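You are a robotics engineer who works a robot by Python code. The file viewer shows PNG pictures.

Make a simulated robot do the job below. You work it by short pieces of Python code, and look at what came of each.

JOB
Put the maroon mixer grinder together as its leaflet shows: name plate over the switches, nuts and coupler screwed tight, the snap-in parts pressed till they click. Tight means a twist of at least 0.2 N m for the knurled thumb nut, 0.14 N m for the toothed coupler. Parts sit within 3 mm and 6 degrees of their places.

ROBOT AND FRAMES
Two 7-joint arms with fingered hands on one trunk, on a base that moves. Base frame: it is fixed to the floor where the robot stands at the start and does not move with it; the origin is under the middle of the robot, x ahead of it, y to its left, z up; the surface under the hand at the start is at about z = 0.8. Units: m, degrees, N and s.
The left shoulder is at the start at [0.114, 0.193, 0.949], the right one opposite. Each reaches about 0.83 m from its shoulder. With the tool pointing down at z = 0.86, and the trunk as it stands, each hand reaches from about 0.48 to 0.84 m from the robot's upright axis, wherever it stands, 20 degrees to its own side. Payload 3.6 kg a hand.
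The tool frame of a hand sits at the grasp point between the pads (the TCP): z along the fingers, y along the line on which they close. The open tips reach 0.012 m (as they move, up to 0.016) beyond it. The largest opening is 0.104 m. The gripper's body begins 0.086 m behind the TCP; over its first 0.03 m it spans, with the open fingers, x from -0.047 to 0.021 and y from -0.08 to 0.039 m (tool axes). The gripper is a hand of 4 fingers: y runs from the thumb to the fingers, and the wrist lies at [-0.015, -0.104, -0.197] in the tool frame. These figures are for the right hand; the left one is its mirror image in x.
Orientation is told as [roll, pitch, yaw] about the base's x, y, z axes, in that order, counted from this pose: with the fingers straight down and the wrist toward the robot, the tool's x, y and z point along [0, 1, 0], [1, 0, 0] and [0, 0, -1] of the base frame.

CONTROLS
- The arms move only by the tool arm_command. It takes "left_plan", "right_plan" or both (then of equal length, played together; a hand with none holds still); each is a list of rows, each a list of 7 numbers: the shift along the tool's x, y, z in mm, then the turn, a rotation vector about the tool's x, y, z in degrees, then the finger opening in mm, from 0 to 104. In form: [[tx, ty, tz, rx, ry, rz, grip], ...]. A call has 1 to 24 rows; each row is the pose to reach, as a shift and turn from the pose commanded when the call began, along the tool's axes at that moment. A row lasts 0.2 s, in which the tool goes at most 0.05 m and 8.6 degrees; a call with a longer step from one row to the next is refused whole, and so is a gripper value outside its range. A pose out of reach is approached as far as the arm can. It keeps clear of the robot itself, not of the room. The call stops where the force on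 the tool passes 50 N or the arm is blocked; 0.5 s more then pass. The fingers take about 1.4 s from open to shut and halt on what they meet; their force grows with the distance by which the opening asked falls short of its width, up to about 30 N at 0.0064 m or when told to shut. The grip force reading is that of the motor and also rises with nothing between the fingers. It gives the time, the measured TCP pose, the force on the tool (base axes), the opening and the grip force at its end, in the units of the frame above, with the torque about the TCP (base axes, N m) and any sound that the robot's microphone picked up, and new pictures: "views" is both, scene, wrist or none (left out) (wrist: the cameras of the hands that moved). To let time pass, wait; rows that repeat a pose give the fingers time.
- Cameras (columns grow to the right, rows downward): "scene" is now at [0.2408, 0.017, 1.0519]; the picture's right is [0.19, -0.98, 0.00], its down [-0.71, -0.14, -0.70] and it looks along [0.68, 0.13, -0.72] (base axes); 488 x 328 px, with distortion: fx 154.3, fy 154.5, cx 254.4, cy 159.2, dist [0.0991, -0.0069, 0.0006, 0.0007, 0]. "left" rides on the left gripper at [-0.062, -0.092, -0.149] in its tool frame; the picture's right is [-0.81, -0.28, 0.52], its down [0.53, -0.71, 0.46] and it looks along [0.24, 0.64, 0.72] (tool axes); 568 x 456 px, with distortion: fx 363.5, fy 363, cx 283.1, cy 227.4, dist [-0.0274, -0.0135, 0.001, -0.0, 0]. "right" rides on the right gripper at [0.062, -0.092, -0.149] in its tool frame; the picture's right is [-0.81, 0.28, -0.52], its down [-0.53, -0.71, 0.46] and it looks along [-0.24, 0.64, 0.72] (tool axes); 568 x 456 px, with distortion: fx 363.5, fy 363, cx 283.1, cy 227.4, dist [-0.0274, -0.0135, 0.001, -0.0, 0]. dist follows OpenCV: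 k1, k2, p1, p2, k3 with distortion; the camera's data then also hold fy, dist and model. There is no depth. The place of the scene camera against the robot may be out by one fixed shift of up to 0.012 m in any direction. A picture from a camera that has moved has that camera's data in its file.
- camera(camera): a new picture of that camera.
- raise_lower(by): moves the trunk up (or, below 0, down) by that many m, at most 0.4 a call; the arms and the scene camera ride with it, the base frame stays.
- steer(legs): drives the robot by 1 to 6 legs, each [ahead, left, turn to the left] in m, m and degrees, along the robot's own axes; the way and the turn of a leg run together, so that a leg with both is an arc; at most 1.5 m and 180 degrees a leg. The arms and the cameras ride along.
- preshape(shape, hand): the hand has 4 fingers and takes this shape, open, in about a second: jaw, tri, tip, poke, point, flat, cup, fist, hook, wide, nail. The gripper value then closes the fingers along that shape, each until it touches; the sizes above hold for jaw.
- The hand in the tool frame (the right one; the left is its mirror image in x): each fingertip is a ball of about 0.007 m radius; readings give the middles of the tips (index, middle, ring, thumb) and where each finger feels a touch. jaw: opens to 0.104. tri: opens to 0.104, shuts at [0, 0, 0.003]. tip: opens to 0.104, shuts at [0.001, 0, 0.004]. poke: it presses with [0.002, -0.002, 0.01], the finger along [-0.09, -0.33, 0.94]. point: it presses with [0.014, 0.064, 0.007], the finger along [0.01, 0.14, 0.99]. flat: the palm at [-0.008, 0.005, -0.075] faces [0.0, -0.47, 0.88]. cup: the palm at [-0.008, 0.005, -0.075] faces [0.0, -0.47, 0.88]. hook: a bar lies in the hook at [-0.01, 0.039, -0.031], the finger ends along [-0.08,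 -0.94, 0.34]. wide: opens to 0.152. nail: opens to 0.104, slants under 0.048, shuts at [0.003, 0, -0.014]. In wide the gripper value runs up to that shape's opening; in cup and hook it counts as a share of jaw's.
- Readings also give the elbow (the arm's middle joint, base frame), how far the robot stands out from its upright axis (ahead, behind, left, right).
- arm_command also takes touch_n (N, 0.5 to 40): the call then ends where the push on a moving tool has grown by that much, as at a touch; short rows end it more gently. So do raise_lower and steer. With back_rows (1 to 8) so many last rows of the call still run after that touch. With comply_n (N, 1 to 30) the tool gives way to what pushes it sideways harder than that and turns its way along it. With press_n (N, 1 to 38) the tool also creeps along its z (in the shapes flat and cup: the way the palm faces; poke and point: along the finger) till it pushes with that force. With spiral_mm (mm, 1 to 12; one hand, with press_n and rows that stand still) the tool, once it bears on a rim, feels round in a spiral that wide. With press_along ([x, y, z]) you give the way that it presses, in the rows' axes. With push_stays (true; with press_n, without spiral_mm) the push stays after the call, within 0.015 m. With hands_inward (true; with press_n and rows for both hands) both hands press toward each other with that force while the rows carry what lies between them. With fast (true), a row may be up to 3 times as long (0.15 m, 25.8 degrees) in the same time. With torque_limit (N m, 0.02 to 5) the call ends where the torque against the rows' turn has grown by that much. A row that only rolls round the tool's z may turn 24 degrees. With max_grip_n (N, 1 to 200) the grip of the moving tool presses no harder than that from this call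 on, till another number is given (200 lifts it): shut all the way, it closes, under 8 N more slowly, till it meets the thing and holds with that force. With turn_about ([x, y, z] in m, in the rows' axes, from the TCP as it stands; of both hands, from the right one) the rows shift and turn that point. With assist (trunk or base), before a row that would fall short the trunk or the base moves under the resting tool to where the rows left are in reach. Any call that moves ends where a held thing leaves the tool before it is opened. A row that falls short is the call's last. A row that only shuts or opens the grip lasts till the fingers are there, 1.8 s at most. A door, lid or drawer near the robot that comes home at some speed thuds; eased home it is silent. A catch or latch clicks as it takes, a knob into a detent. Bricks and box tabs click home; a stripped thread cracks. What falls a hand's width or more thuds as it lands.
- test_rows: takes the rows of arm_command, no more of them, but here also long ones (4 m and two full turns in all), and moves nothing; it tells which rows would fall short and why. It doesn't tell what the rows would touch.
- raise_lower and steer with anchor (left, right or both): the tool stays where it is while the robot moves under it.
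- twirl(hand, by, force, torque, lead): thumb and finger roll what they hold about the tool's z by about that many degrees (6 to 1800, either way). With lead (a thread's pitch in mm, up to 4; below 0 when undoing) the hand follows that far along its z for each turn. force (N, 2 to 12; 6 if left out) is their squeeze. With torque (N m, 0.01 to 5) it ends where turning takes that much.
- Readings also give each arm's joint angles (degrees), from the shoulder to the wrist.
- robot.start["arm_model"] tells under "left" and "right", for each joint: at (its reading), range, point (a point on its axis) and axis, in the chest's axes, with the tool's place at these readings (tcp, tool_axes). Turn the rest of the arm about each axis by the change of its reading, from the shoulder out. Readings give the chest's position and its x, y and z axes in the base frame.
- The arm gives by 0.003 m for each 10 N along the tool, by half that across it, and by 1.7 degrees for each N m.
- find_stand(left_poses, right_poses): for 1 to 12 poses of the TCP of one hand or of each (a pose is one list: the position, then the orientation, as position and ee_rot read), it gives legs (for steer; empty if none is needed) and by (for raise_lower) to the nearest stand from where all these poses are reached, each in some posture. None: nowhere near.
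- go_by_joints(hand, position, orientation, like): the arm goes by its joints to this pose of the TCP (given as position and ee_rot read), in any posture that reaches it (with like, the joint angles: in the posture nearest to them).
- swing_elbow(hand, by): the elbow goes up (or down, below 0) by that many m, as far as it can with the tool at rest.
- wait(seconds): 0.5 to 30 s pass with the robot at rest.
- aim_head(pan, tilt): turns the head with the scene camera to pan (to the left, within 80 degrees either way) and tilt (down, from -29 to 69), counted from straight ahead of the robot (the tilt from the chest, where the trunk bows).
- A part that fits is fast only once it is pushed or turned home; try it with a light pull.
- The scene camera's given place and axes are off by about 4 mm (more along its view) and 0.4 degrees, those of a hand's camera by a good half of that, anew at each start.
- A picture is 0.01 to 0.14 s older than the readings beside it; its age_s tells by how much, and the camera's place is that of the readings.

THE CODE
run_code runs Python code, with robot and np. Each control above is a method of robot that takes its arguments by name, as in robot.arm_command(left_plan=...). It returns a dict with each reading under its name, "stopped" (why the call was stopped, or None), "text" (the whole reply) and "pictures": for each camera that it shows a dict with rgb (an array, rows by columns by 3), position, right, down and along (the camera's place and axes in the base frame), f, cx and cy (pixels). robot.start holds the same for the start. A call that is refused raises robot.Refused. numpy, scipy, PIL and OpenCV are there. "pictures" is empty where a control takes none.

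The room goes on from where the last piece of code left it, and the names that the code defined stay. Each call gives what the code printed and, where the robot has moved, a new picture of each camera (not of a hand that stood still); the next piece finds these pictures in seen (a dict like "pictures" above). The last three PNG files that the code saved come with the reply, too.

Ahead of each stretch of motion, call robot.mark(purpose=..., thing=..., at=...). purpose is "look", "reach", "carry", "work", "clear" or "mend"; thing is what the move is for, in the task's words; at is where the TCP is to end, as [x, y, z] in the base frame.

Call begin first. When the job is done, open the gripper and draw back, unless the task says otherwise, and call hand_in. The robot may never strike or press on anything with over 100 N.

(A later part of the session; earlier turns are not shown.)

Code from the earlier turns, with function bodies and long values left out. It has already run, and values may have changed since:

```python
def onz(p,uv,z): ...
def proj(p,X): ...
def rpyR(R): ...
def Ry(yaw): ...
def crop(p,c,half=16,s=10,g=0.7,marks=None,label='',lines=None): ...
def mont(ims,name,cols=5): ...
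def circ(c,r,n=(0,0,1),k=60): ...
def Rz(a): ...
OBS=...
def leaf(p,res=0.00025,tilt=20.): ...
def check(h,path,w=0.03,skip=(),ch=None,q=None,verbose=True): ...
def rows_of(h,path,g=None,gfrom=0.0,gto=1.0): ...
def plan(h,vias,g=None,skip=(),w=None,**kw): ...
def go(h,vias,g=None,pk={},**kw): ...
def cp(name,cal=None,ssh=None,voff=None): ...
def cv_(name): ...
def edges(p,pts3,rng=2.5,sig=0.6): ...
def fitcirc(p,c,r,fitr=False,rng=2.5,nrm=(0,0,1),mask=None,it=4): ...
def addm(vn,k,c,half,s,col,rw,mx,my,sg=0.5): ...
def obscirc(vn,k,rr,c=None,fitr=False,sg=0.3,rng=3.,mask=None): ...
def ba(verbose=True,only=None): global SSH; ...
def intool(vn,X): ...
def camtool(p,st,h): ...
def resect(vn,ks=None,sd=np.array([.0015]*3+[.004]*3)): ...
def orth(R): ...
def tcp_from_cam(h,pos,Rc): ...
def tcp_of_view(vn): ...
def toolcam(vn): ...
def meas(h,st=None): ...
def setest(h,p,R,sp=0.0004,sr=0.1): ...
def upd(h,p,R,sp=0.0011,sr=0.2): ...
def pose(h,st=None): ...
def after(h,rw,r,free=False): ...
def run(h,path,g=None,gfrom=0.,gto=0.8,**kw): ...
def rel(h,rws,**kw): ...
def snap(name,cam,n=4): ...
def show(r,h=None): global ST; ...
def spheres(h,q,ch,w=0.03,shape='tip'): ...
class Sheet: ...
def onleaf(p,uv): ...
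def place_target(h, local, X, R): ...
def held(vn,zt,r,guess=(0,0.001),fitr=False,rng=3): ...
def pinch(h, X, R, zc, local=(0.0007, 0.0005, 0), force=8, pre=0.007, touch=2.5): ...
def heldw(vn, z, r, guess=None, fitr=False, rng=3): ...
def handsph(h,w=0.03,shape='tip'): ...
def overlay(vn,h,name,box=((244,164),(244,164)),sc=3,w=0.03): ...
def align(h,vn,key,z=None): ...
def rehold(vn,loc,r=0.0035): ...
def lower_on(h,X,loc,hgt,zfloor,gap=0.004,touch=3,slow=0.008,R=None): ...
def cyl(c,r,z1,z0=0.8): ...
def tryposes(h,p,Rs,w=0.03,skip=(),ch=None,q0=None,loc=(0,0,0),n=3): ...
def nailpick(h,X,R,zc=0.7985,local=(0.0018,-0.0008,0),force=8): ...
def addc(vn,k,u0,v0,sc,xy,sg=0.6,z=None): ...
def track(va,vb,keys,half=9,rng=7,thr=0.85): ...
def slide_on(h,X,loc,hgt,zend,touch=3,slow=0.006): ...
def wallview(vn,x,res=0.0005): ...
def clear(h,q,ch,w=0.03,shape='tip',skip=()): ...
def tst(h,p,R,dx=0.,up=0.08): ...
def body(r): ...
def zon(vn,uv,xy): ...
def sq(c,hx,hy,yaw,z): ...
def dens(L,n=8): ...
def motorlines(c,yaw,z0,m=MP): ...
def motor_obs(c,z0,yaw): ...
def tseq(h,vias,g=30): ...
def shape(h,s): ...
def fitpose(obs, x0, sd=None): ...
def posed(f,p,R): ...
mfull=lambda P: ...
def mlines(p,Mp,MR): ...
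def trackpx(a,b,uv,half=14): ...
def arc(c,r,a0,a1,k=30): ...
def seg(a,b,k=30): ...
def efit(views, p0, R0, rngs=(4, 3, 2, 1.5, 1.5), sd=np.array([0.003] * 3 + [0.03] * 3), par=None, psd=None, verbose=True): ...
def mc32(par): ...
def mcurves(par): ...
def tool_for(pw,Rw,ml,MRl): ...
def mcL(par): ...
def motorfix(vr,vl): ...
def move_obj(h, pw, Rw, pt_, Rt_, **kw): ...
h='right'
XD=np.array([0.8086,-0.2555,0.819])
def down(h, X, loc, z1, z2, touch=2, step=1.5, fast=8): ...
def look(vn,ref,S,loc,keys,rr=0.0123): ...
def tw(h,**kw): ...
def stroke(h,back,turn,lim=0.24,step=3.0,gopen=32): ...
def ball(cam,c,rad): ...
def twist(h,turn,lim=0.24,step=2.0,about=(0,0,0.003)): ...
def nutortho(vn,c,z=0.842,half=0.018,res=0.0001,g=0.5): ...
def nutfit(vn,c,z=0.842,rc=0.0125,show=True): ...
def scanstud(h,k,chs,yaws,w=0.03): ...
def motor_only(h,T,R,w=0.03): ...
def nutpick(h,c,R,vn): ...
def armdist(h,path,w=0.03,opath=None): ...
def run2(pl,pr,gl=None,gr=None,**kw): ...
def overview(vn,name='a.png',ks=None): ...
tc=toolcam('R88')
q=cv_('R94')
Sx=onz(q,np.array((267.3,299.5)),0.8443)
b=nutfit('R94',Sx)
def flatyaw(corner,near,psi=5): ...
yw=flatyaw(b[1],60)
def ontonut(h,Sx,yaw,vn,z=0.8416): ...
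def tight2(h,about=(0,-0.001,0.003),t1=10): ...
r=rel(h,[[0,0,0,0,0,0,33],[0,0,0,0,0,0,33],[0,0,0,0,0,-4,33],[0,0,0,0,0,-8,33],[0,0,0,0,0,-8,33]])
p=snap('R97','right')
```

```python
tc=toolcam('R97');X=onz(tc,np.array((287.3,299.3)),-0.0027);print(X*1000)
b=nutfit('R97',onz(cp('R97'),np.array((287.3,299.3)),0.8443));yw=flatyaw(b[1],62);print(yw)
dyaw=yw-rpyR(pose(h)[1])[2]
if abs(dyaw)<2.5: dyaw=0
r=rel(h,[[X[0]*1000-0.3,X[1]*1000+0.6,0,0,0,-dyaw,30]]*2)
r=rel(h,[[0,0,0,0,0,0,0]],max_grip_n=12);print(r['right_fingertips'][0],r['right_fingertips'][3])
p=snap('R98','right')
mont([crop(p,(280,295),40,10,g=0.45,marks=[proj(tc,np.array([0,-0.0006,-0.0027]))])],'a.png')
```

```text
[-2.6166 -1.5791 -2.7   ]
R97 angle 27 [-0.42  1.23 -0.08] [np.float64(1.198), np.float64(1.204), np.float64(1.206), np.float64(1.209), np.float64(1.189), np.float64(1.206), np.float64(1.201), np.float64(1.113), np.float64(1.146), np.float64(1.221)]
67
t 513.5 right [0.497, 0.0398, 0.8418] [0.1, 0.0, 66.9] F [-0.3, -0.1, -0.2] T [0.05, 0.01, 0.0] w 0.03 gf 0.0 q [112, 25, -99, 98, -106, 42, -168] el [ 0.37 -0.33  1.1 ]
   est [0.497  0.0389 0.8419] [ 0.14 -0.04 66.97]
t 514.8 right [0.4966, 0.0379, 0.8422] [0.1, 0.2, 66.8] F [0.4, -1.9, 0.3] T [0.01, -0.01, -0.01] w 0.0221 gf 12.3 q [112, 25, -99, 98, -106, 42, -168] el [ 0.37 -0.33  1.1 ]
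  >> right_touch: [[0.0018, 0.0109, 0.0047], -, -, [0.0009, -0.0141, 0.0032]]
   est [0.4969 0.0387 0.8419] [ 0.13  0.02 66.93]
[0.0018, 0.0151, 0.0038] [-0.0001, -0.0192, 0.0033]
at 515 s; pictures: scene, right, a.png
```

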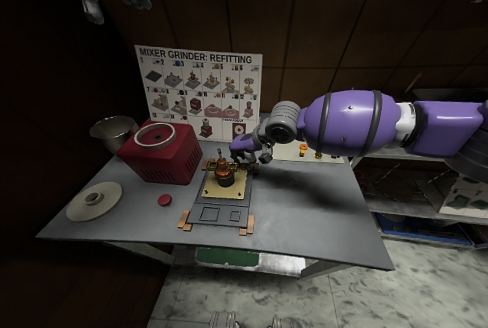

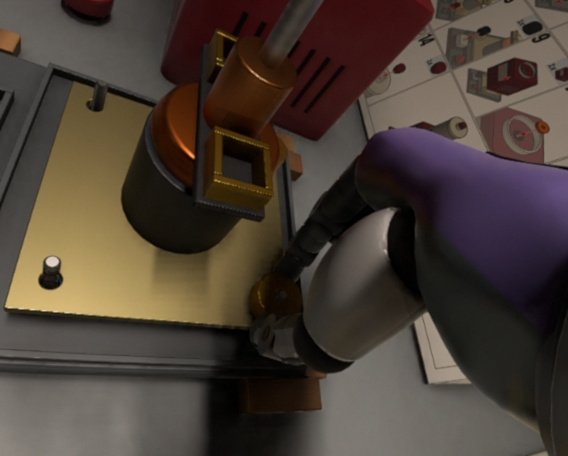

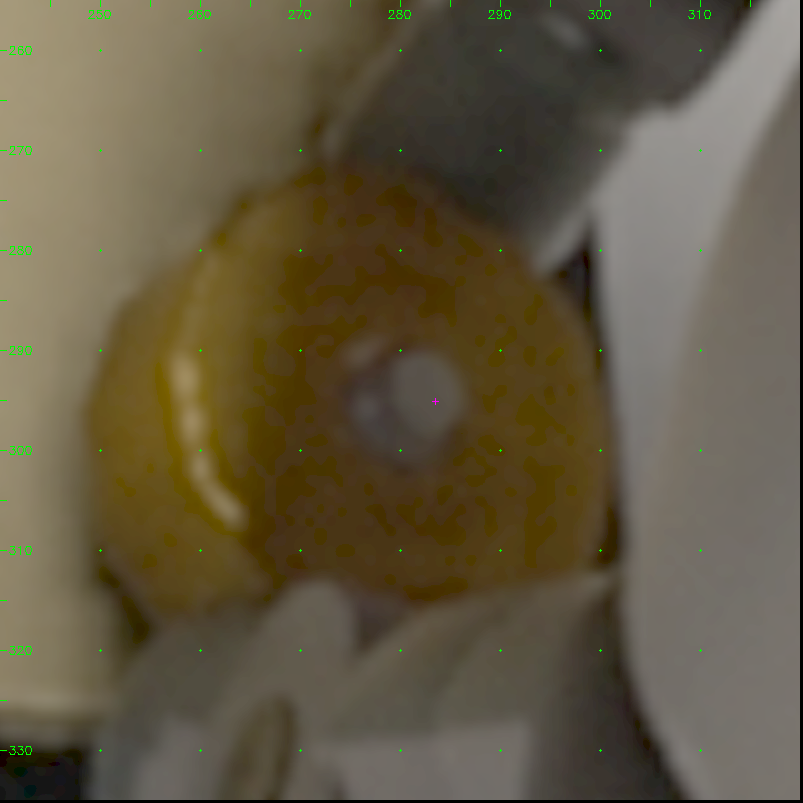

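```python
b=nutfit('R98',onz(cp('R98'),np.array((282.7,294.2)),0.8443))
robot.mark(purpose='work',thing='knurled thumb nut',at=[0.497,0.039,0.8419])
def twist(h,turn,lim=0.24,step=2.0,about=(0,0,0.003),**kw):
    ax=pose(h)[1].T@np.array([0,0,-1.]);n=int(np.ceil(turn/step))
    r=rel(h,[np.r_[0,0,0,ax*turn*(i+1)/n,0] for i in range(n)],torque_limit=lim,turn_about=list(about),**kw);print(r[h+'_fingertips'][0],r[h+'_fingertips'][3]);return r
r=twist(h,9,0.12,1.0,about=(0.0005,-0.0005,0.003),max_grip_n=200)
p=snap('R99','right')
mont([crop(cp('R98'),(280,295),40,8,g=0.45),crop(p,(280,295),40,8,g=0.45,marks=[proj(tc,np.array([0,0,-0.003]))])],'a.png')
```

```text
R98 angle 21 [ 0.36 -0.1   0.83] [np.float64(1.155), np.float64(1.174), np.float64(1.124), np.float64(1.178), np.float64(1.2), np.float64(1.189), np.float64(1.198), np.float64(1.215), np.float64(1.191), np.float64(1.161)]
t 517.0 right [0.5023, 0.0357, 0.8415] [-0.1, -0.2, 57.8] F [8.3, -3.1, 0.6] T [0.02, -0.04, 0.08] w 0.0156 gf 30.5 q [111, 25, -99, 101, -117, 45, -152] el [ 0.37 -0.33  1.1 ]
  >> right_touch: [[0.0021, 0.0088, 0.0028], -, -, [-0.0015, -0.0107, 0.0023]]
   !! pose off from the expected by [ 5.1 -3.2 -0.3]
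   est [0.5022 0.0357 0.8415] [ 0.09 -0.03 57.9 ]
[0.0004, 0.0134, 0.003] [-0.0044, -0.0142, 0.0016]
at 517 s; pictures: scene, right, a.png
```

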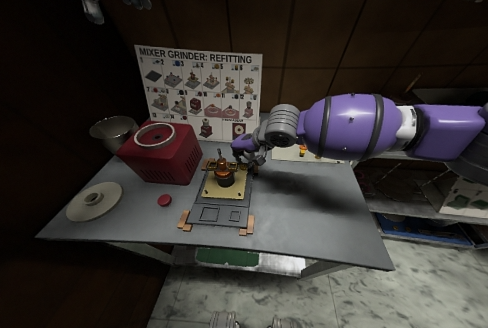

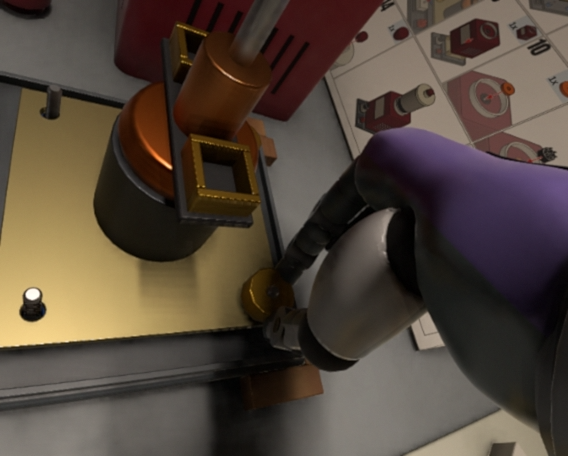

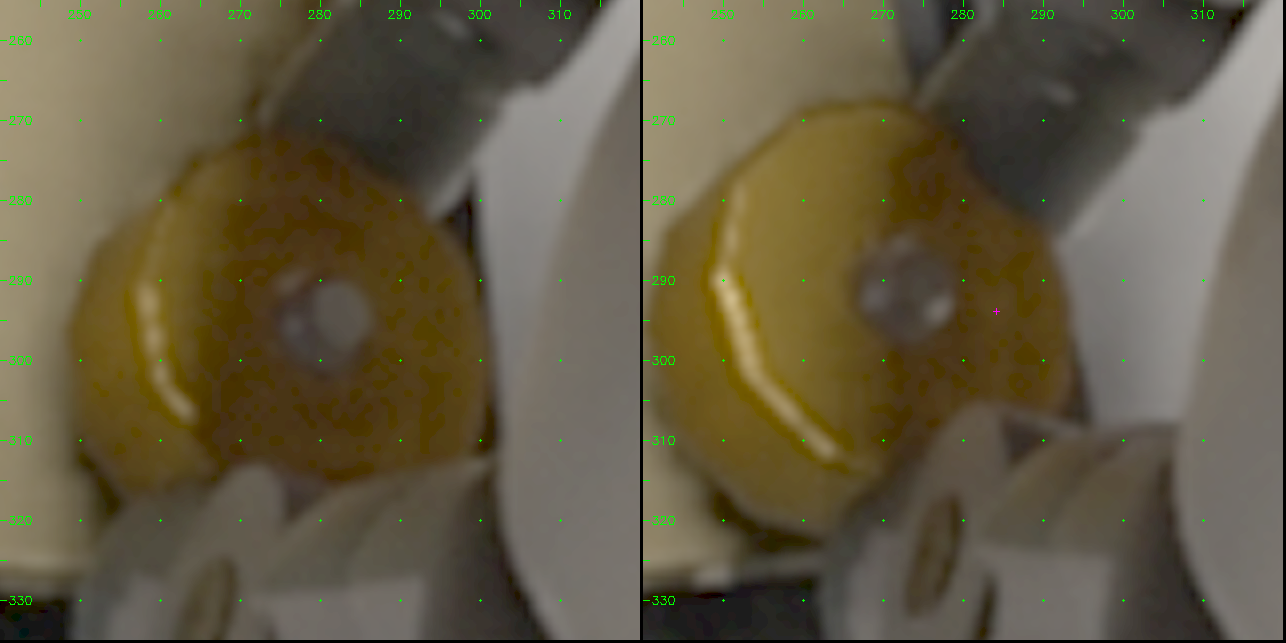

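```python
robot.mark(purpose='mend',thing='knurled thumb nut',at=[0.497,0.039,0.8419])
b=nutfit('R99',onz(cp('R99'),np.array((274.3,290.3)),0.8443))
setest(h,np.array([0.4971,0.0389,0.8419]),pose(h)[1],0.001,0.2)
r=rel(h,[[0,0,0,0,0,0,32],[0,0,0,0,0,0,32],[0,0,0,0,0,0.5,32],[0,0,0,0,0,1,32],[0,0,0,0,0,1,32]])
p=snap('R100','right')
mont([crop(p,(280,295),40,10,g=0.45,marks=[proj(tc,np.array([0,-0.0006,-0.0027]))])],'a.png')
```

```text
R99 angle 0 [0.25 0.4  0.39] [np.float64(1.405), np.float64(1.363), np.float64(1.363), np.float64(1.345), np.float64(1.314), np.float64(1.371), np.float64(1.387), np.float64(1.397), np.float64(1.393), np.float64(1.382)]
t 519.3 right [0.4968, 0.0382, 0.8419] [0.1, 0.0, 57.0] F [0.6, 0.1, -0.1] T [0.01, 0.0, 0.0] w 0.0305 gf 0.1 q [111, 25, -98, 102, -118, 46, -150] el [ 0.37 -0.33  1.09]
   est [0.497  0.0386 0.8419] [ 0.08 -0.03 56.94]
at 519 s; pictures: scene, right, a.png
```

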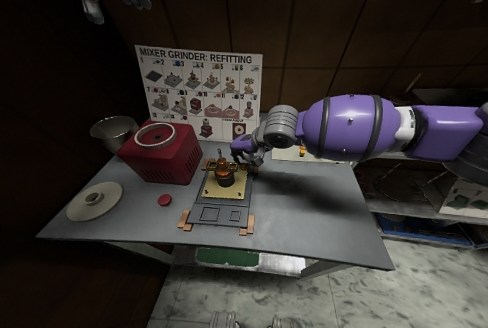

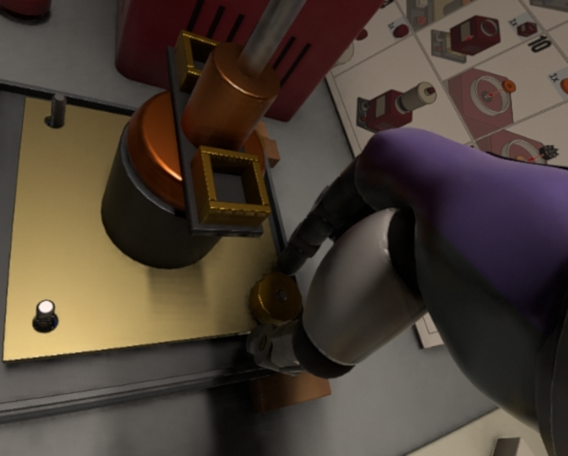

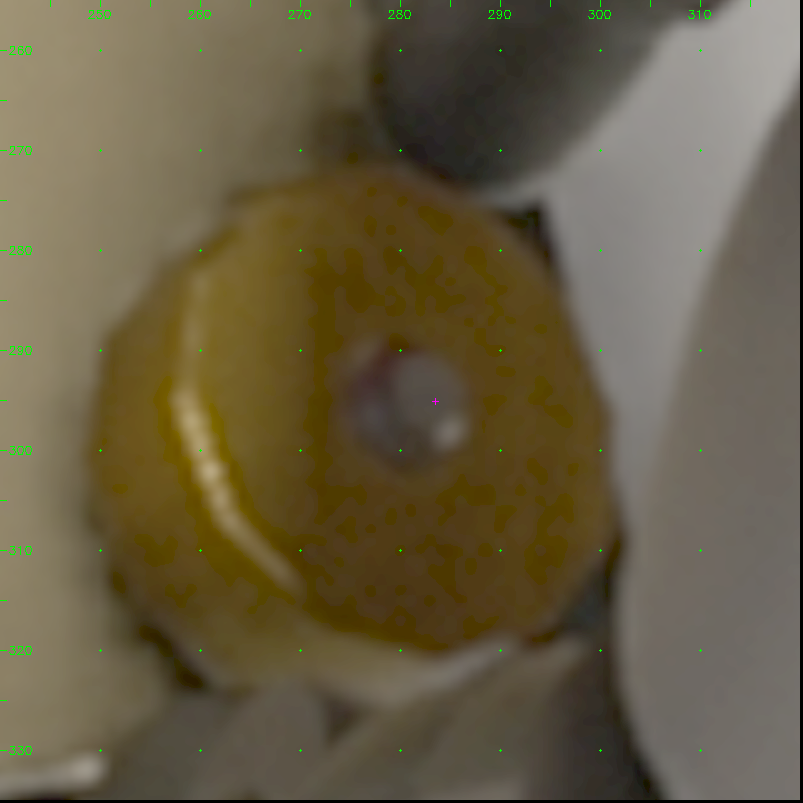

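```python
def phase(vn,uv):
    c=onz(cp(vn),np.array(uv),0.8443);b=nutfit(vn,c);sc=np.array(b and [0])
    yaw=rpyR(tcp_of_view(vn)[1])[2];return c,b[1],yaw,((b[1]+15-yaw+15)%30-15)
for vn,uv in(('R89',(283.3,297)),('R91',(285,296.5)),('R93',(283.5,295.5)),('R100',(282.7,294.5))): print(phase(vn,uv))
def cang(vn,uv,ctr):
    tc=toolcam(vn);a=onz(tc,np.array(uv,float),-0.0004)-onz(tc,np.array(ctr,float),-0.0004);return round(np.degrees(np.arctan2(a[0],a[1]))%30,1),round(np.linalg.norm(a)*1000,1)
print('R89',cang('R89',(258.5,293),(280.8,298)),'R91',cang('R91',(260.7,294),(282.7,297.8)),'R100',cang('R100',(257.8,294.7),(280.3,295.8)),cang('R100',(262,307.5),(280.3,295.8)))
```

```text
R89 angle 24 [ 0.65 -0.27  0.35] [np.float64(1.3), np.float64(1.276), np.float64(1.262), np.float64(1.269), np.float64(1.271), np.float64(1.285), np.float64(1.3), np.float64(1.341), np.float64(1.343), np.float64(1.308)]
(array([0.4929, 0.1382, 0.8443]), 24, np.float64(-26.081453297403492), np.float64(5.081453297403499))
R91 angle 24 [ 0.58  0.06 -0.09] [np.float64(1.093), np.float64(1.089), np.float64(1.08), np.float64(1.074), np.float64(1.082), np.float64(1.119), np.float64(1.1), np.float64(1.123), np.float64(1.124), np.float64(1.106)]
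(array([0.4932, 0.1378, 0.8443]), 24, np.float64(-32.095910137927554), np.float64(11.095910137927547))
R93 angle 15 [ 0.18 -1.04  0.72] [np.float64(1.111), np.float64(1.103), np.float64(1.129), np.float64(1.13), np.float64(1.138), np.float64(1.148), np.float64(1.121), np.float64(1.127), np.float64(1.097), np.float64(1.092)]
(array([0.4924, 0.1382, 0.8443]), 15, np.float64(-38.48642194255974), np.float64(8.48642194255973))
R100 angle 27 [0.07 0.38 0.43] [np.float64(1.56), np.float64(1.523), np.float64(1.489), np.float64(1.47), np.float64(1.469), np.float64(1.5), np.float64(1.543), np.float64(1.571), np.float64(1.594), np.float64(1.605)]
(array([0.4969, 0.0385, 0.8443]), 27, np.float64(56.957367635580866), np.float64(-14.957367635580866))
R89 (np.float64(18.5), np.float64(12.4)) R91 (np.float64(21.2), np.float64(12.3)) R100 (np.float64(27.7), np.float64(12.6)) (np.float64(27.0), np.float64(12.7))
at 519 s; pictures: none, as the robot has not moved
```

```python
robot.mark(purpose='work',thing='knurled thumb nut',at=[0.497,0.0386,0.8419])
r=rel(h,[[0.3,0.3,0,0,0,-3.5,30],[0.5,0.6,0,0,0,-7,29]])
r=rel(h,[[0,0,0,0,0,0,0]],max_grip_n=16);print(r['right_fingertips'][0],r['right_fingertips'][3])
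p=snap('R101','right')
r=twist(h,8,0.12,1.0,about=(0.0,-0.001,0.003))
p=snap('R102','right')
mont([crop(cp('R101'),(280,295),40,8,g=0.45,marks=[proj(tc,np.array([0,0,-0.003]))]),crop(p,(280,295),40,8,g=0.45,marks=[proj(tc,np.array([0,0,-0.003]))])],'a.png')
```

```text
t 520.0 right [0.4979, 0.0394, 0.8424] [0.0, -0.1, 63.9] F [0.3, -0.4, -1.1] T [0.0, 0.02, 0.04] w 0.0283 gf 0.1 q [112, 25, -99, 99, -110, 43, -162] el [ 0.37 -0.33  1.1 ]
   est [0.4976 0.0394 0.8418] [ 0.09 -0.05 63.94]
t 521.5 right [0.4986, 0.0394, 0.8425] [0.1, 0.0, 63.6] F [0.7, -0.3, 0.3] T [-0.06, 0.04, -0.02] w 0.0175 gf 10.4 q [112, 25, -99, 99, -110, 43, -162] el [ 0.37 -0.33  1.1 ]
  >> right_touch: [[0.0009, 0.0101, 0.0041], -, -, [0.0006, -0.0148, 0.0034]]
   est [0.4978 0.0394 0.842 ] [ 0.09 -0.04 63.86]
[0.0012, 0.0127, 0.0041] [0.0007, -0.0192, 0.0033]
t 523.6 right [0.4981, 0.0394, 0.8422] [0.0, -0.1, 56.0] F [-0.6, -1.1, -0.4] T [-0.02, 0.03, 0.03] w 0.0172 gf 16.1 q [111, 25, -98, 102, -120, 47, -148] el [ 0.37 -0.33  1.1 ]
  >> right_touch: [[0.0007, 0.01, 0.0027], -, -, [-0.0011, -0.0142, 0.0028]]
   est [0.498  0.0395 0.8419] [ 0.07 -0.05 55.87]
[0.0007, 0.0132, 0.0031] [-0.0015, -0.0173, 0.0035]
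at 524 s; pictures: scene, right, a.png
```

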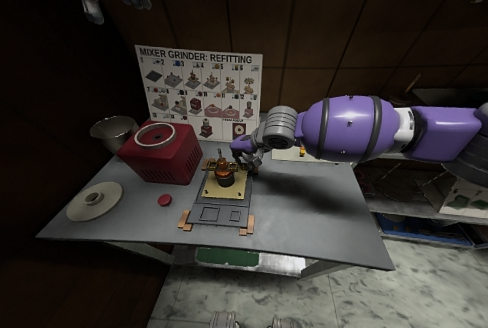

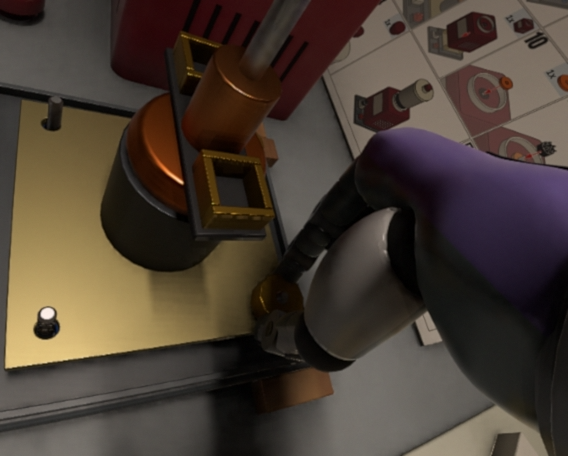

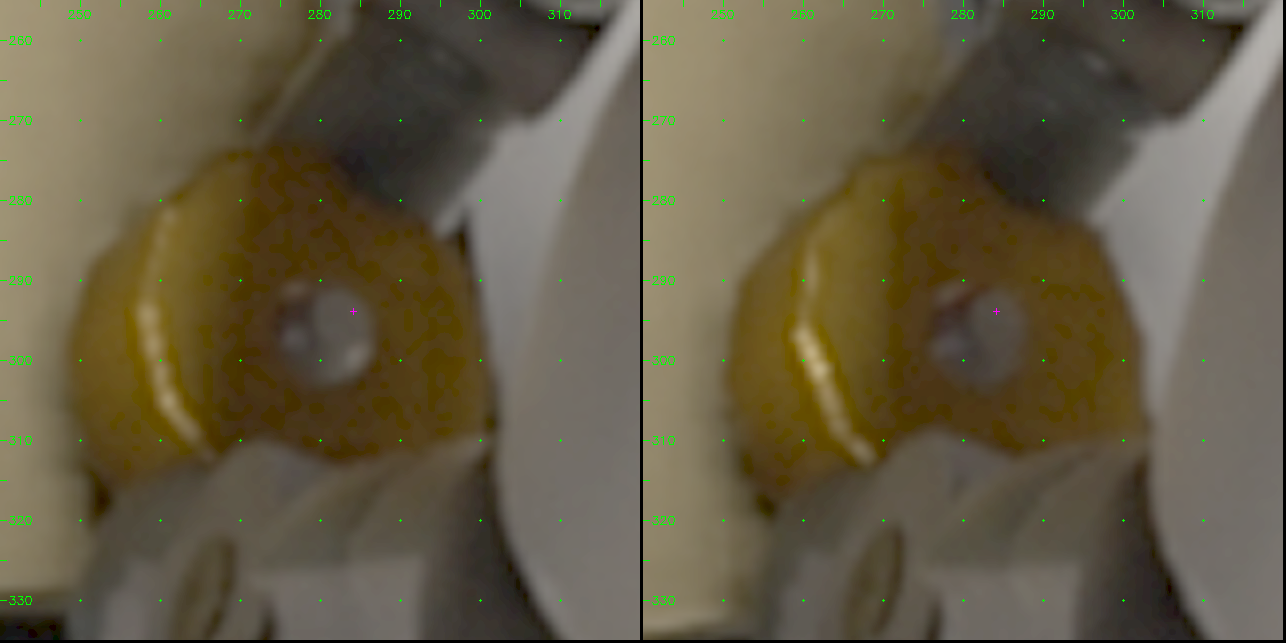

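```python
r=twist(h,22,0.25,11.0,about=(0.0,-0.001,0.003),max_grip_n=22)
p=snap('R103','right')
mont([crop(cp('R102'),(280,295),40,8,g=0.45,marks=[proj(tc,np.array([0,0,-0.003]))]),crop(p,(280,295),40,8,g=0.45,marks=[proj(tc,np.array([0,0,-0.003]))])],'a.png')
```

```text
t 525.0 right [0.4967, 0.0391, 0.8425] [0.3, -0.1, 34.2] F [2.2, 2.0, 0.2] T [0.05, -0.04, 0.18] w 0.0135 gf 21.8 q [108, 23, -96, 107, -136, 62, -119] el [ 0.37 -0.32  1.08]
  >> right_touch: [[0.0013, 0.0107, 0.0034], -, -, [-0.0027, -0.014, 0.0021]]
   est [0.4977 0.0395 0.8419] [ 0.13 -0.06 33.97]
[0.0011, 0.0115, 0.0033] [-0.0027, -0.0171, 0.0024]
at 525 s; pictures: scene, right, a.png
```

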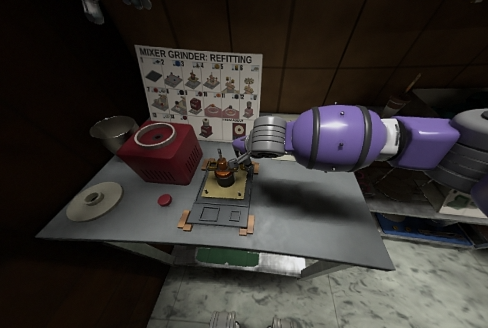

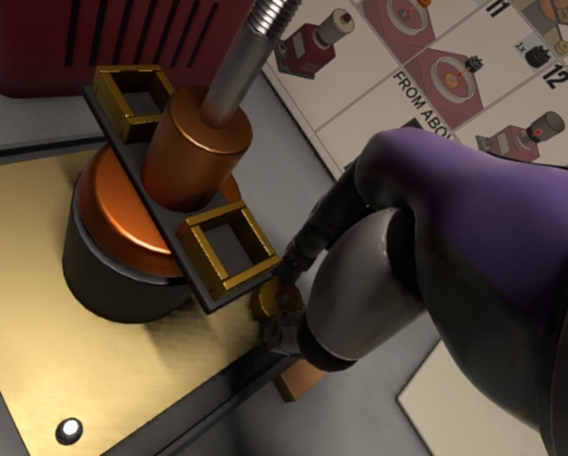

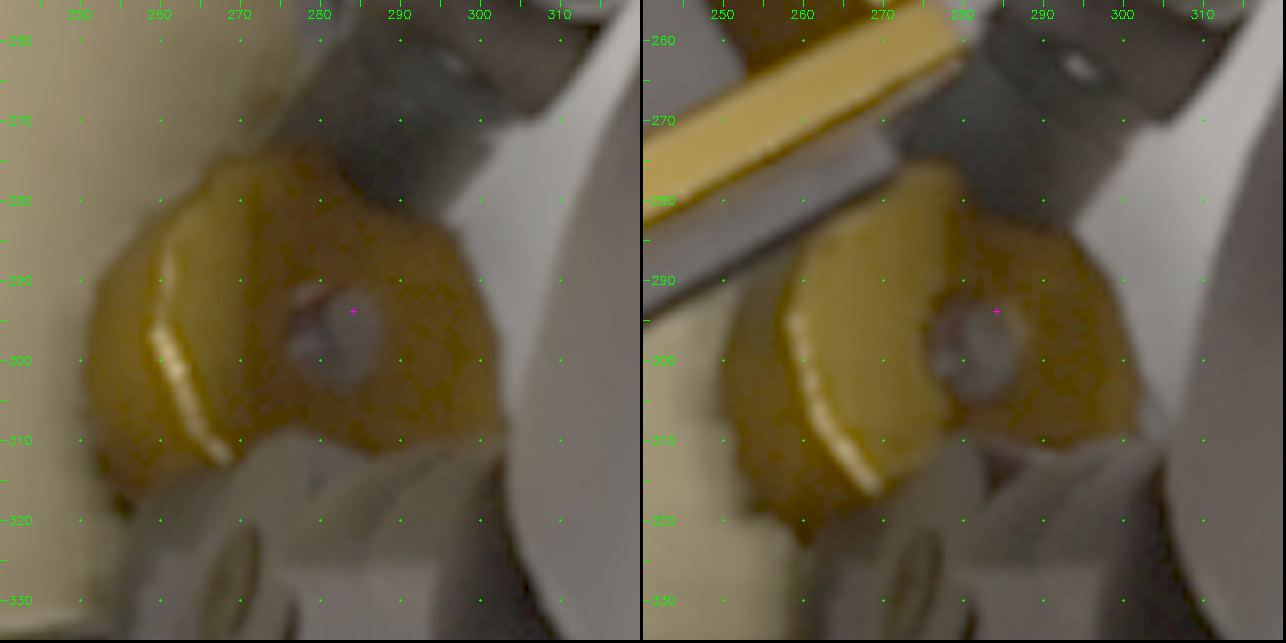

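```python
r=twist(h,8,0.08,1.6,about=(0.0,-0.002,0.003),max_grip_n=26)
p=snap('R104','right')
mont([crop(cp('R103'),(280,295),40,8,g=0.45,marks=[proj(tc,np.array([0,0,-0.003]))]),crop(p,(280,295),40,8,g=0.45,marks=[proj(tc,np.array([0,0,-0.003]))])],'a.png')
```

```text
STOP: stopped in row 4 (right hand): the torque grew by the amount asked; the commanded pose is now the measured one
t 526.2 right [0.4968, 0.0391, 0.8424] [0.1, -0.4, 30.4] F [0.0, -1.5, -0.6] T [-0.03, -0.01, 0.25] w 0.0127 gf 25.8 q [107, 22, -95, 107, -138, 65, -114] el [ 0.37 -0.31  1.08]
  >> right_touch: [[0.0005, 0.01, 0.0038], -, -, [-0.0019, -0.0131, 0.0024]]
   est [0.4968 0.0391 0.8424] [ 0.1 -0.4 30.4]
[0.0022, 0.0123, 0.0033] [-0.0027, -0.0171, 0.0024]
at 526 s; pictures: scene, right, a.png
```

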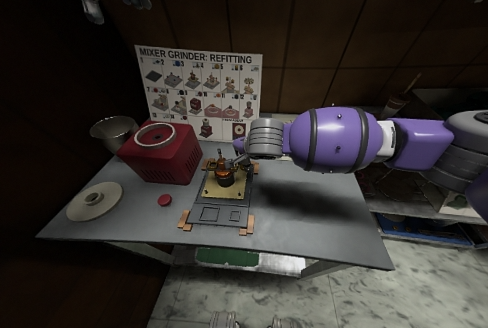

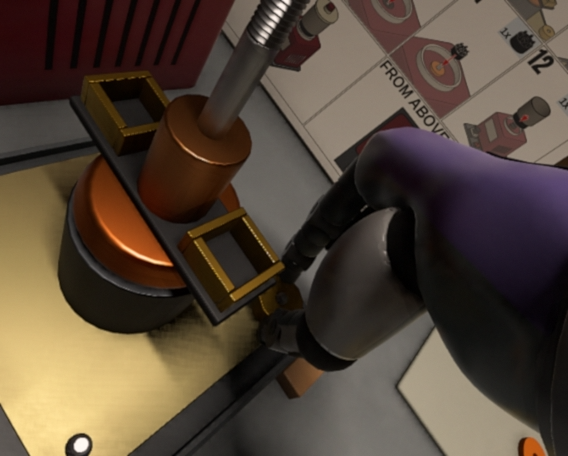

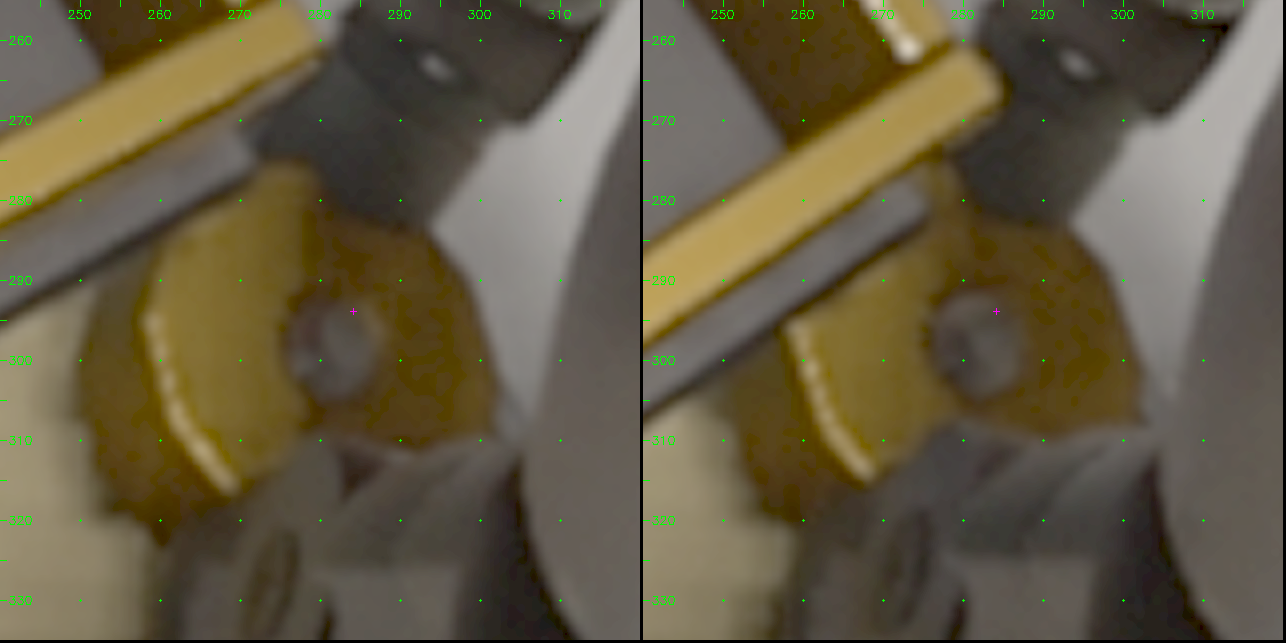

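```python
robot.mark(purpose='clear',thing='knurled thumb nut',at=[0.505,0.03,0.87])
rel(h,[[0,0,0,0,0,0,35]])
P_,R_=pose(h);R=Ry(-22)
robot.mark(purpose='reach',thing='knurled thumb nut',at=[0.8086,-0.2555,0.8186])
Th=np.array([0.8086-0.06-0.002,-0.2555,0.856])
path=plan(h,[(P_+[0.001,-0.001,0.024],R_),([0.56,-0.03,0.89],Ry(20)),(Th+[-0.02,0.02,0.015],R),(Th,R)],g=38,blend=0.02)
r=run(h,path,g=38)
r=robot.steer(legs=[[0.06,0,0]]);body(r)
p=snap('R105','right');cD,lD=heldw('R105',0.819,0.0123,guess=XD,rng=5)
mont([crop(p,proj(p,cD),40,8,lines=[proj(p,circ(cD,0.0123)),proj(p,circ(cD,0.0033))])],'a.png')
```

```text
t 528.1 right [0.4965, 0.0393, 0.8426] [0.2, -0.3, 30.0] F [-0.1, 0.4, 0.1] T [-0.05, 0.01, 0.05] w 0.0365 gf 0.2 q [107, 22, -95, 107, -138, 66, -114] el [ 0.37 -0.31  1.08]
   est [0.497  0.0391 0.8425] [ 0.14 -0.38 30.33]
check right 12 rows; unreach [] clear [(0.01, 'nFR', 'row0', 's4'), (0.02, 'motor', 'row0', 's5'), (0.024, 'coup', 'row11', 's4')] q [ 110.   23.  -88.   47. -126.   58. -123.]
every row is in reach
t 530.9 right [0.7445, -0.2569, 0.8555] [0.3, 0.4, -22.3] F [0.1, -0.6, -0.5] T [0.0, -0.01, -0.02] w 0.0377 gf 0.2 q [110, 24, -87, 47, -126, 59, -124] el [ 0.37 -0.32  1.09]
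   est [ 0.7451 -0.2565  0.8556] [  0.23   0.3  -22.23]
t 532.2 left [0.5786, 0.2087, 1.1927] [-0.1, 0.0, 0.1] F [0.5, -0.2, -0.2] T [-0.02, -0.01, 0.03] w 0.1037 gf 0.1 q [132, 53, -57, 103, 78, -105, 44] el [0.34 0.4  1.2 ]
t 532.2 right [0.8063, -0.2556, 0.8544] [0.2, 0.3, -22.3] F [0.1, 0.3, -0.1] T [0.01, 0.04, -0.01] w 0.0377 gf 0.1 q [110, 24, -88, 47, -126, 59, -123] el [ 0.43 -0.32  1.09]
[0.0623, -0.0293, 0.0] [0.1222, -0.0304, 1.155] [0.792, 0.264, 0.503, 0.354] [-0.379, 0.157]
world [ 0.8088 -0.2563  0.819 ] in tool [-0.34  2.04 35.54] r 12.30 e 0.32
at 532 s; pictures: scene, right, left, a.png
```

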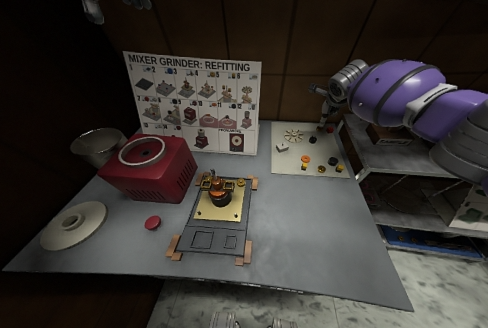

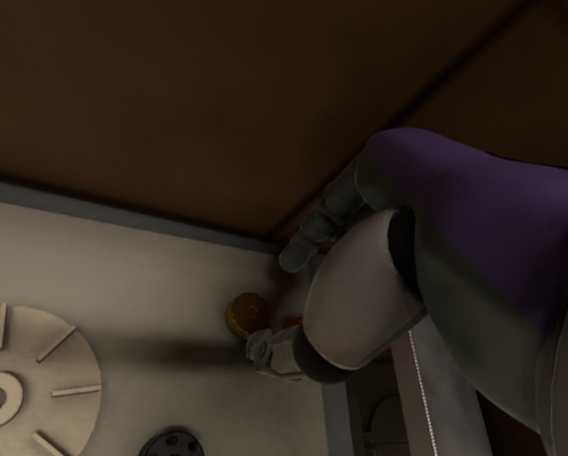

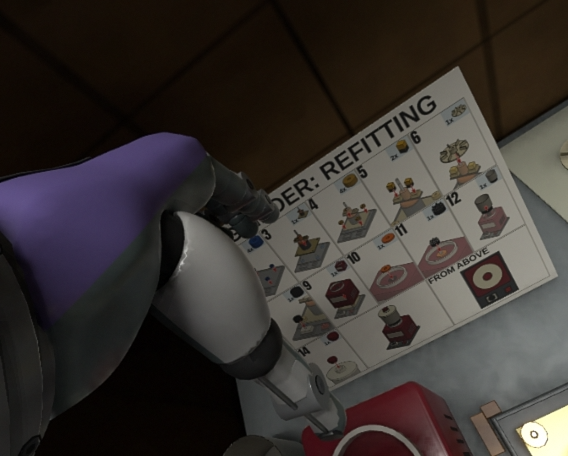

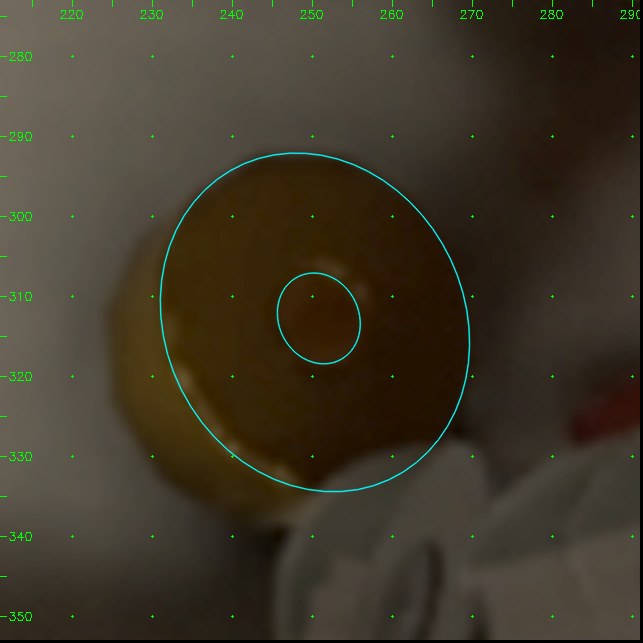

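```python
R=Ry(-22);print(tseq(h,[(np.r_[cD[:2],0.8186],R)]))
loc=nutpick(h,cD,R,'R106')
OBS.pop('nD',None)
S=np.array([0.398,0.039,0.8443]);R=Ry(-50);Tn=np.r_[S[:2],0.874]-R@np.r_[loc[:2],0]
robot.mark(purpose='carry',thing='knurled thumb nut',at=[0.398,0.039,0.846])
path=plan(h,[(pose(h)[0]+[-0.003,0,0.04],Ry(-22)),([0.55,-0.14,0.90],Ry(-40)),(Tn+[-0.002,-0.035,0.012],R),(Tn,R)])
for y in(-50,-65,-80,-90): print(tseq(h,[(Tn+[0,-0.03,0.02],R),(np.r_[S[:2],0.8416],Ry(y))]))
```

```text
1 rows: every row is in reach
t 534.2 right [0.8078, -0.258, 0.8201] [0.1, 0.0, -22.0] F [-0.3, 0.4, 1.1] T [0.02, -0.02, 0.03] w 0.0377 gf 0.1 q [106, 21, -88, 42, -127, 54, -124] el [ 0.43 -0.31  1.08]
   est [ 0.8081 -0.2572  0.8191] [  0.03   0.   -22.  ]
t 535.5 right [0.8078, -0.258, 0.8201] [0.1, 0.0, -22.0] F [-0.2, 0.2, 0.4] T [-0.03, -0.01, 0.05] w 0.0213 gf 8.3 q [106, 21, -88, 42, -127, 54, -124] el [ 0.43 -0.31  1.08]
  >> right_touch: [[-0.0001, 0.0099, 0.0034], -, -, [0.0007, -0.0153, 0.0029]]
   est [ 0.808  -0.2574  0.8194] [  0.05   0.   -22.  ]
[[0.0014, 0.0135, 0.0046], [-0.008, -0.0041, -0.0493], [-0.0252, -0.0072, -0.0588], [0.0002, -0.02, 0.0026]]
world [ 0.8069 -0.2548  0.819 ] in tool [ 1.75 -2.02  0.58] r 12.30 e 0.67
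check right 16 rows; unreach [] clear [(0.02, 'red', 'row0', 's0'), (0.024, 'wall', 'row0', 's2'), (0.028, 'motor', 'row15', 's1')] q [ 119.   -9. -103.  112. -101.  115.   -9.]
every row is in reach
7 rows: every row is in reach
7 rows: every row is in reach
8 rows: every row is in reach
9 rows: every row is in reach
at 536 s; pictures: scene, right
```

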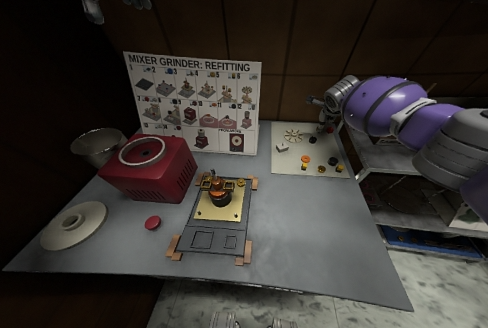

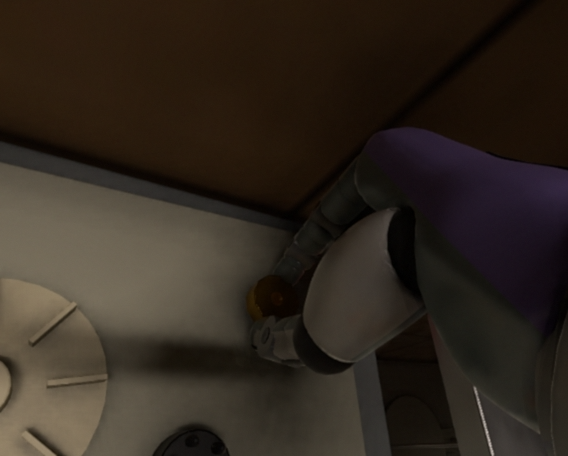

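```python
r=run(h,path)
p=snap('R107','right');overview('R107')
tc=toolcam('R107');c3,r3,e=fitcirc(tc,loc,0.0123,False);print(c3*1000,e)
mont([crop(p,(268,305),40,10,g=0.5,lines=[proj(tc,circ(c3,0.0123)),proj(tc,circ(c3,0.0033)),proj(p,circ(S,0.0022)),proj(p,circ(np.r_[S[:2],0.828],0.0045))]),crop(p,(268,305),40,10,g=0.5)],'b.png')
```

```text
t 539.2 right [0.3968, 0.0373, 0.8743] [-0.2, -0.2, -49.8] F [0.0, 0.1, -0.5] T [-0.03, -0.01, 0.03] w 0.0206 gf 7.9 q [119, -9, -103, 112, -101, 115, -9] el [ 0.44 -0.15  1.13]
  >> right_touch: [[-0.0005, 0.0096, 0.0037], -, -, [0.0002, -0.0144, 0.002]]
   est [0.397  0.0371 0.8742] [ -0.16  -0.16 -49.84]
[ 2.2501 -1.7862  0.5794] 0.47239715374137625
at 539 s; pictures: scene, right, a.png, b.png
```

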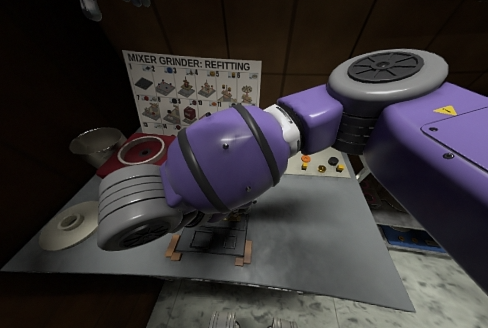

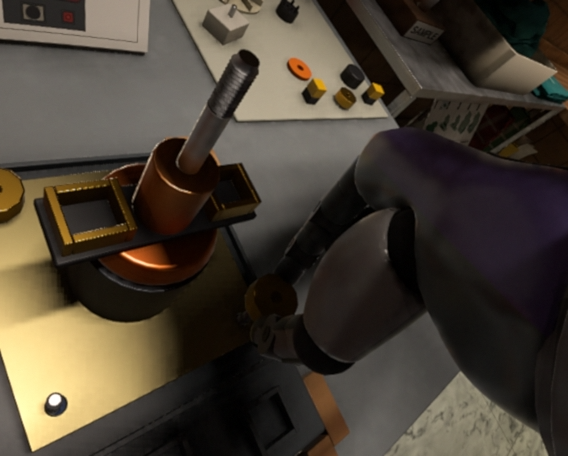

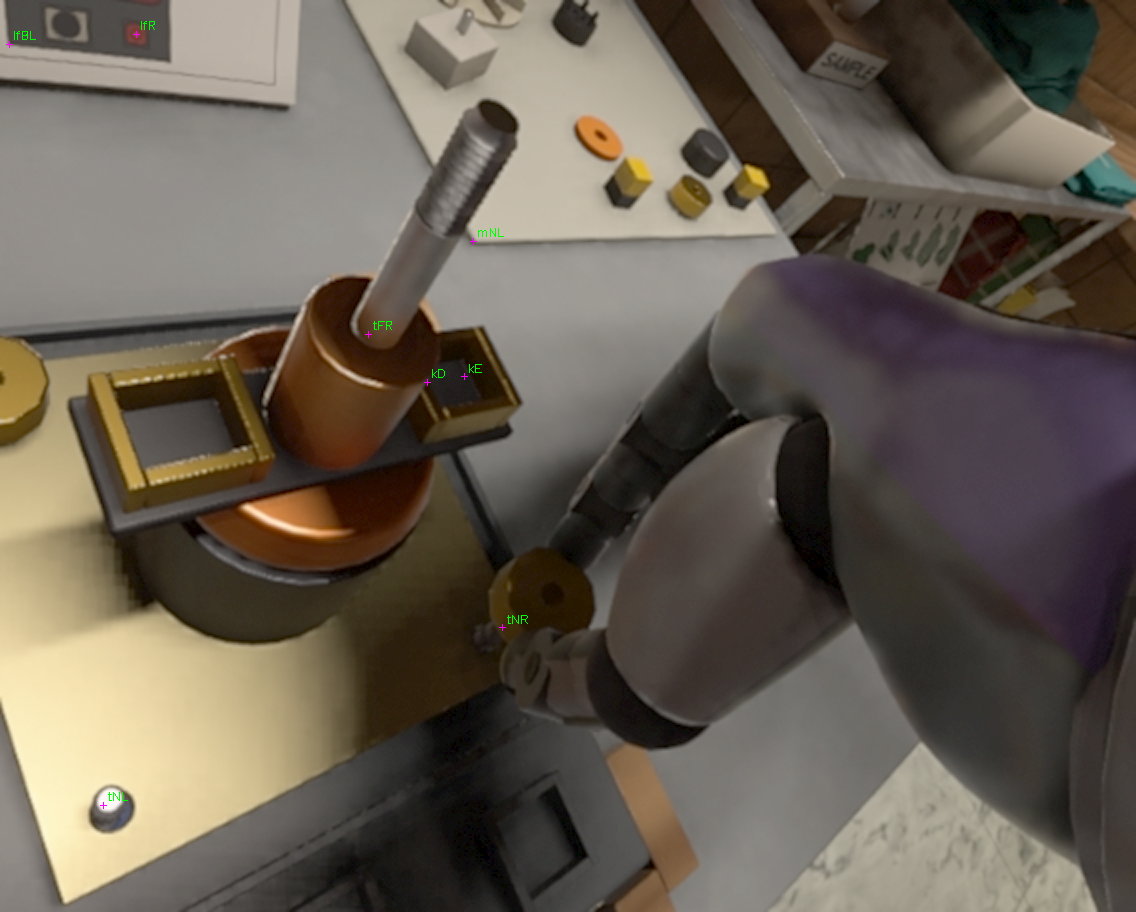

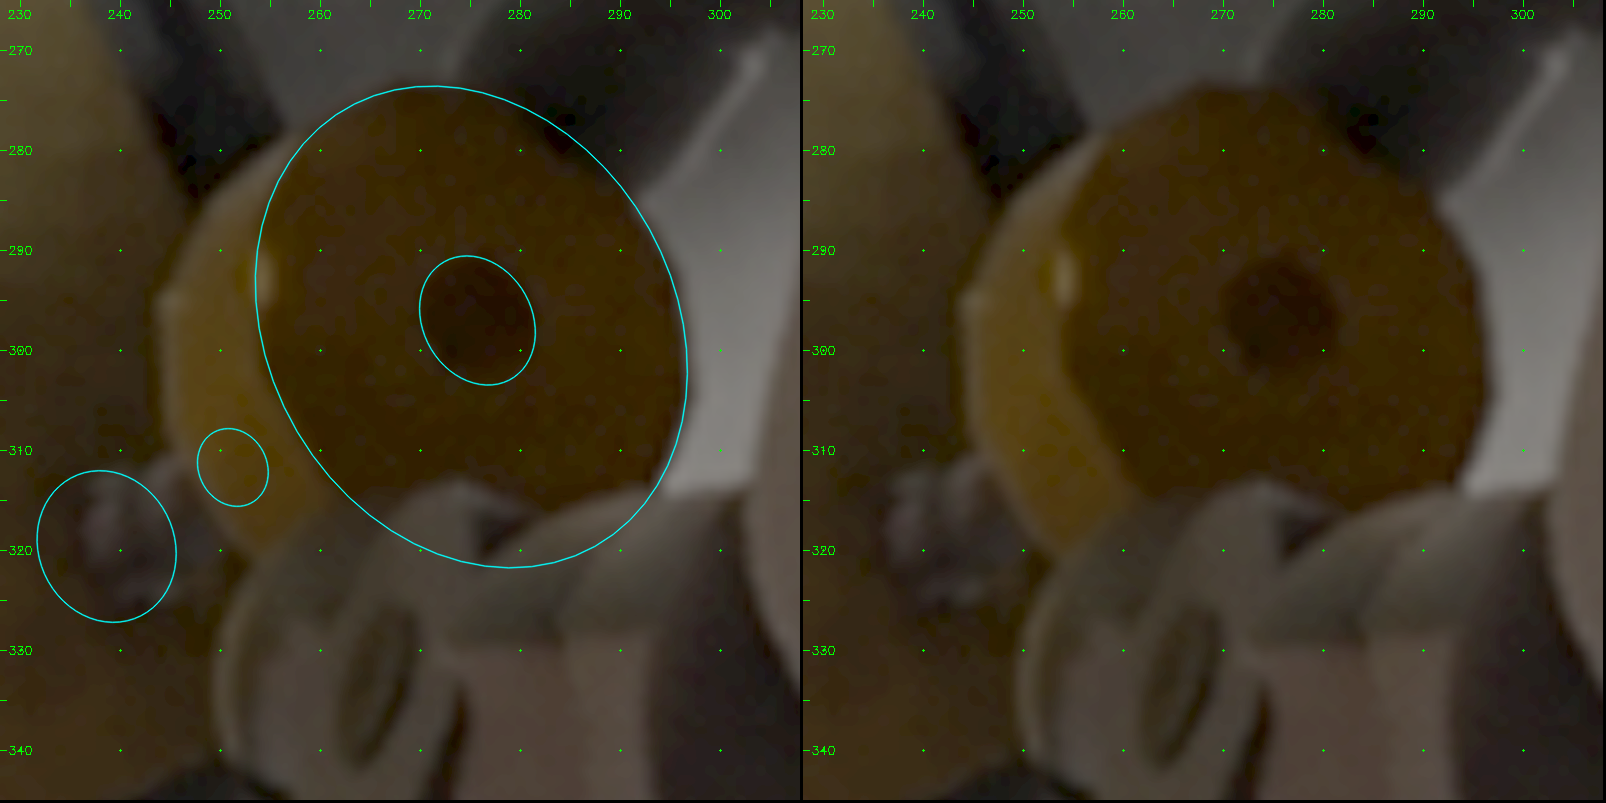

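```python
mont([crop(p,(55,403),16,14,g=0.9)],'b.png')
c2_,r2,e=fitcirc(p,onz(p,np.array((55.,401.)),0.8443),0.0024,False,rng=2);print('NL top',c2_,e)
a=onz(p,np.array((241.3,318.7)),0.828);print('foot',a)
Sx=np.r_[(c2_[:2]+[0.0002,-0.0982]+a[:2])/2,0.8443];print(Sx)
loc=np.array([0.00245,-0.0021,0.0001])
P_,R_=pose(h);R_=Ry(-50);T=np.r_[Sx[:2],0.8615]-R_@np.r_[loc[:2],0]
r=run(h,[(T+[0,0,z],R_) for z in(0.007,0.002,0)],touch_n=2)
p=snap('R108','right')
mont([crop(p,(262,308),40,10,g=0.45,lines=[proj(p,circ(Sx,0.0022)),proj(p,circ(np.r_[Sx[:2],0.828],0.003))]),crop(p,(262,308),40,10,g=0.45)],'a.png')
c3_,r2,e=fitcirc(p,c2_,0.0024,False,rng=4);print('NL top now',c3_,e,'shift',(c3_-c2_)*1000)
```

```text
NL top [0.3977 0.1364 0.8443] 0.6029339464592313
foot [0.3978 0.0372 0.828 ]
[0.3979 0.0377 0.8443]
t 540.2 right [0.3987, 0.0331, 0.8603] [0.5, 0.3, -50.2] F [0.6, 0.4, -0.4] T [-0.01, -0.02, -0.01] w 0.0206 gf 7.9 q [116, -8, -104, 113, -104, 115, -8] el [ 0.44 -0.15  1.12]
  >> right_touch: [[-0.0003, 0.0101, 0.0038], -, -, [0.0007, -0.0135, 0.0021]]
   est [0.3978 0.0341 0.8611] [  0.16   0.1  -50.06]
NL top now [0.3973 0.1359 0.8443] 0.4196740960311819 shift [-0.377  -0.4939  0.    ]
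at 540 s; pictures: scene, right, b.png, a.png
```

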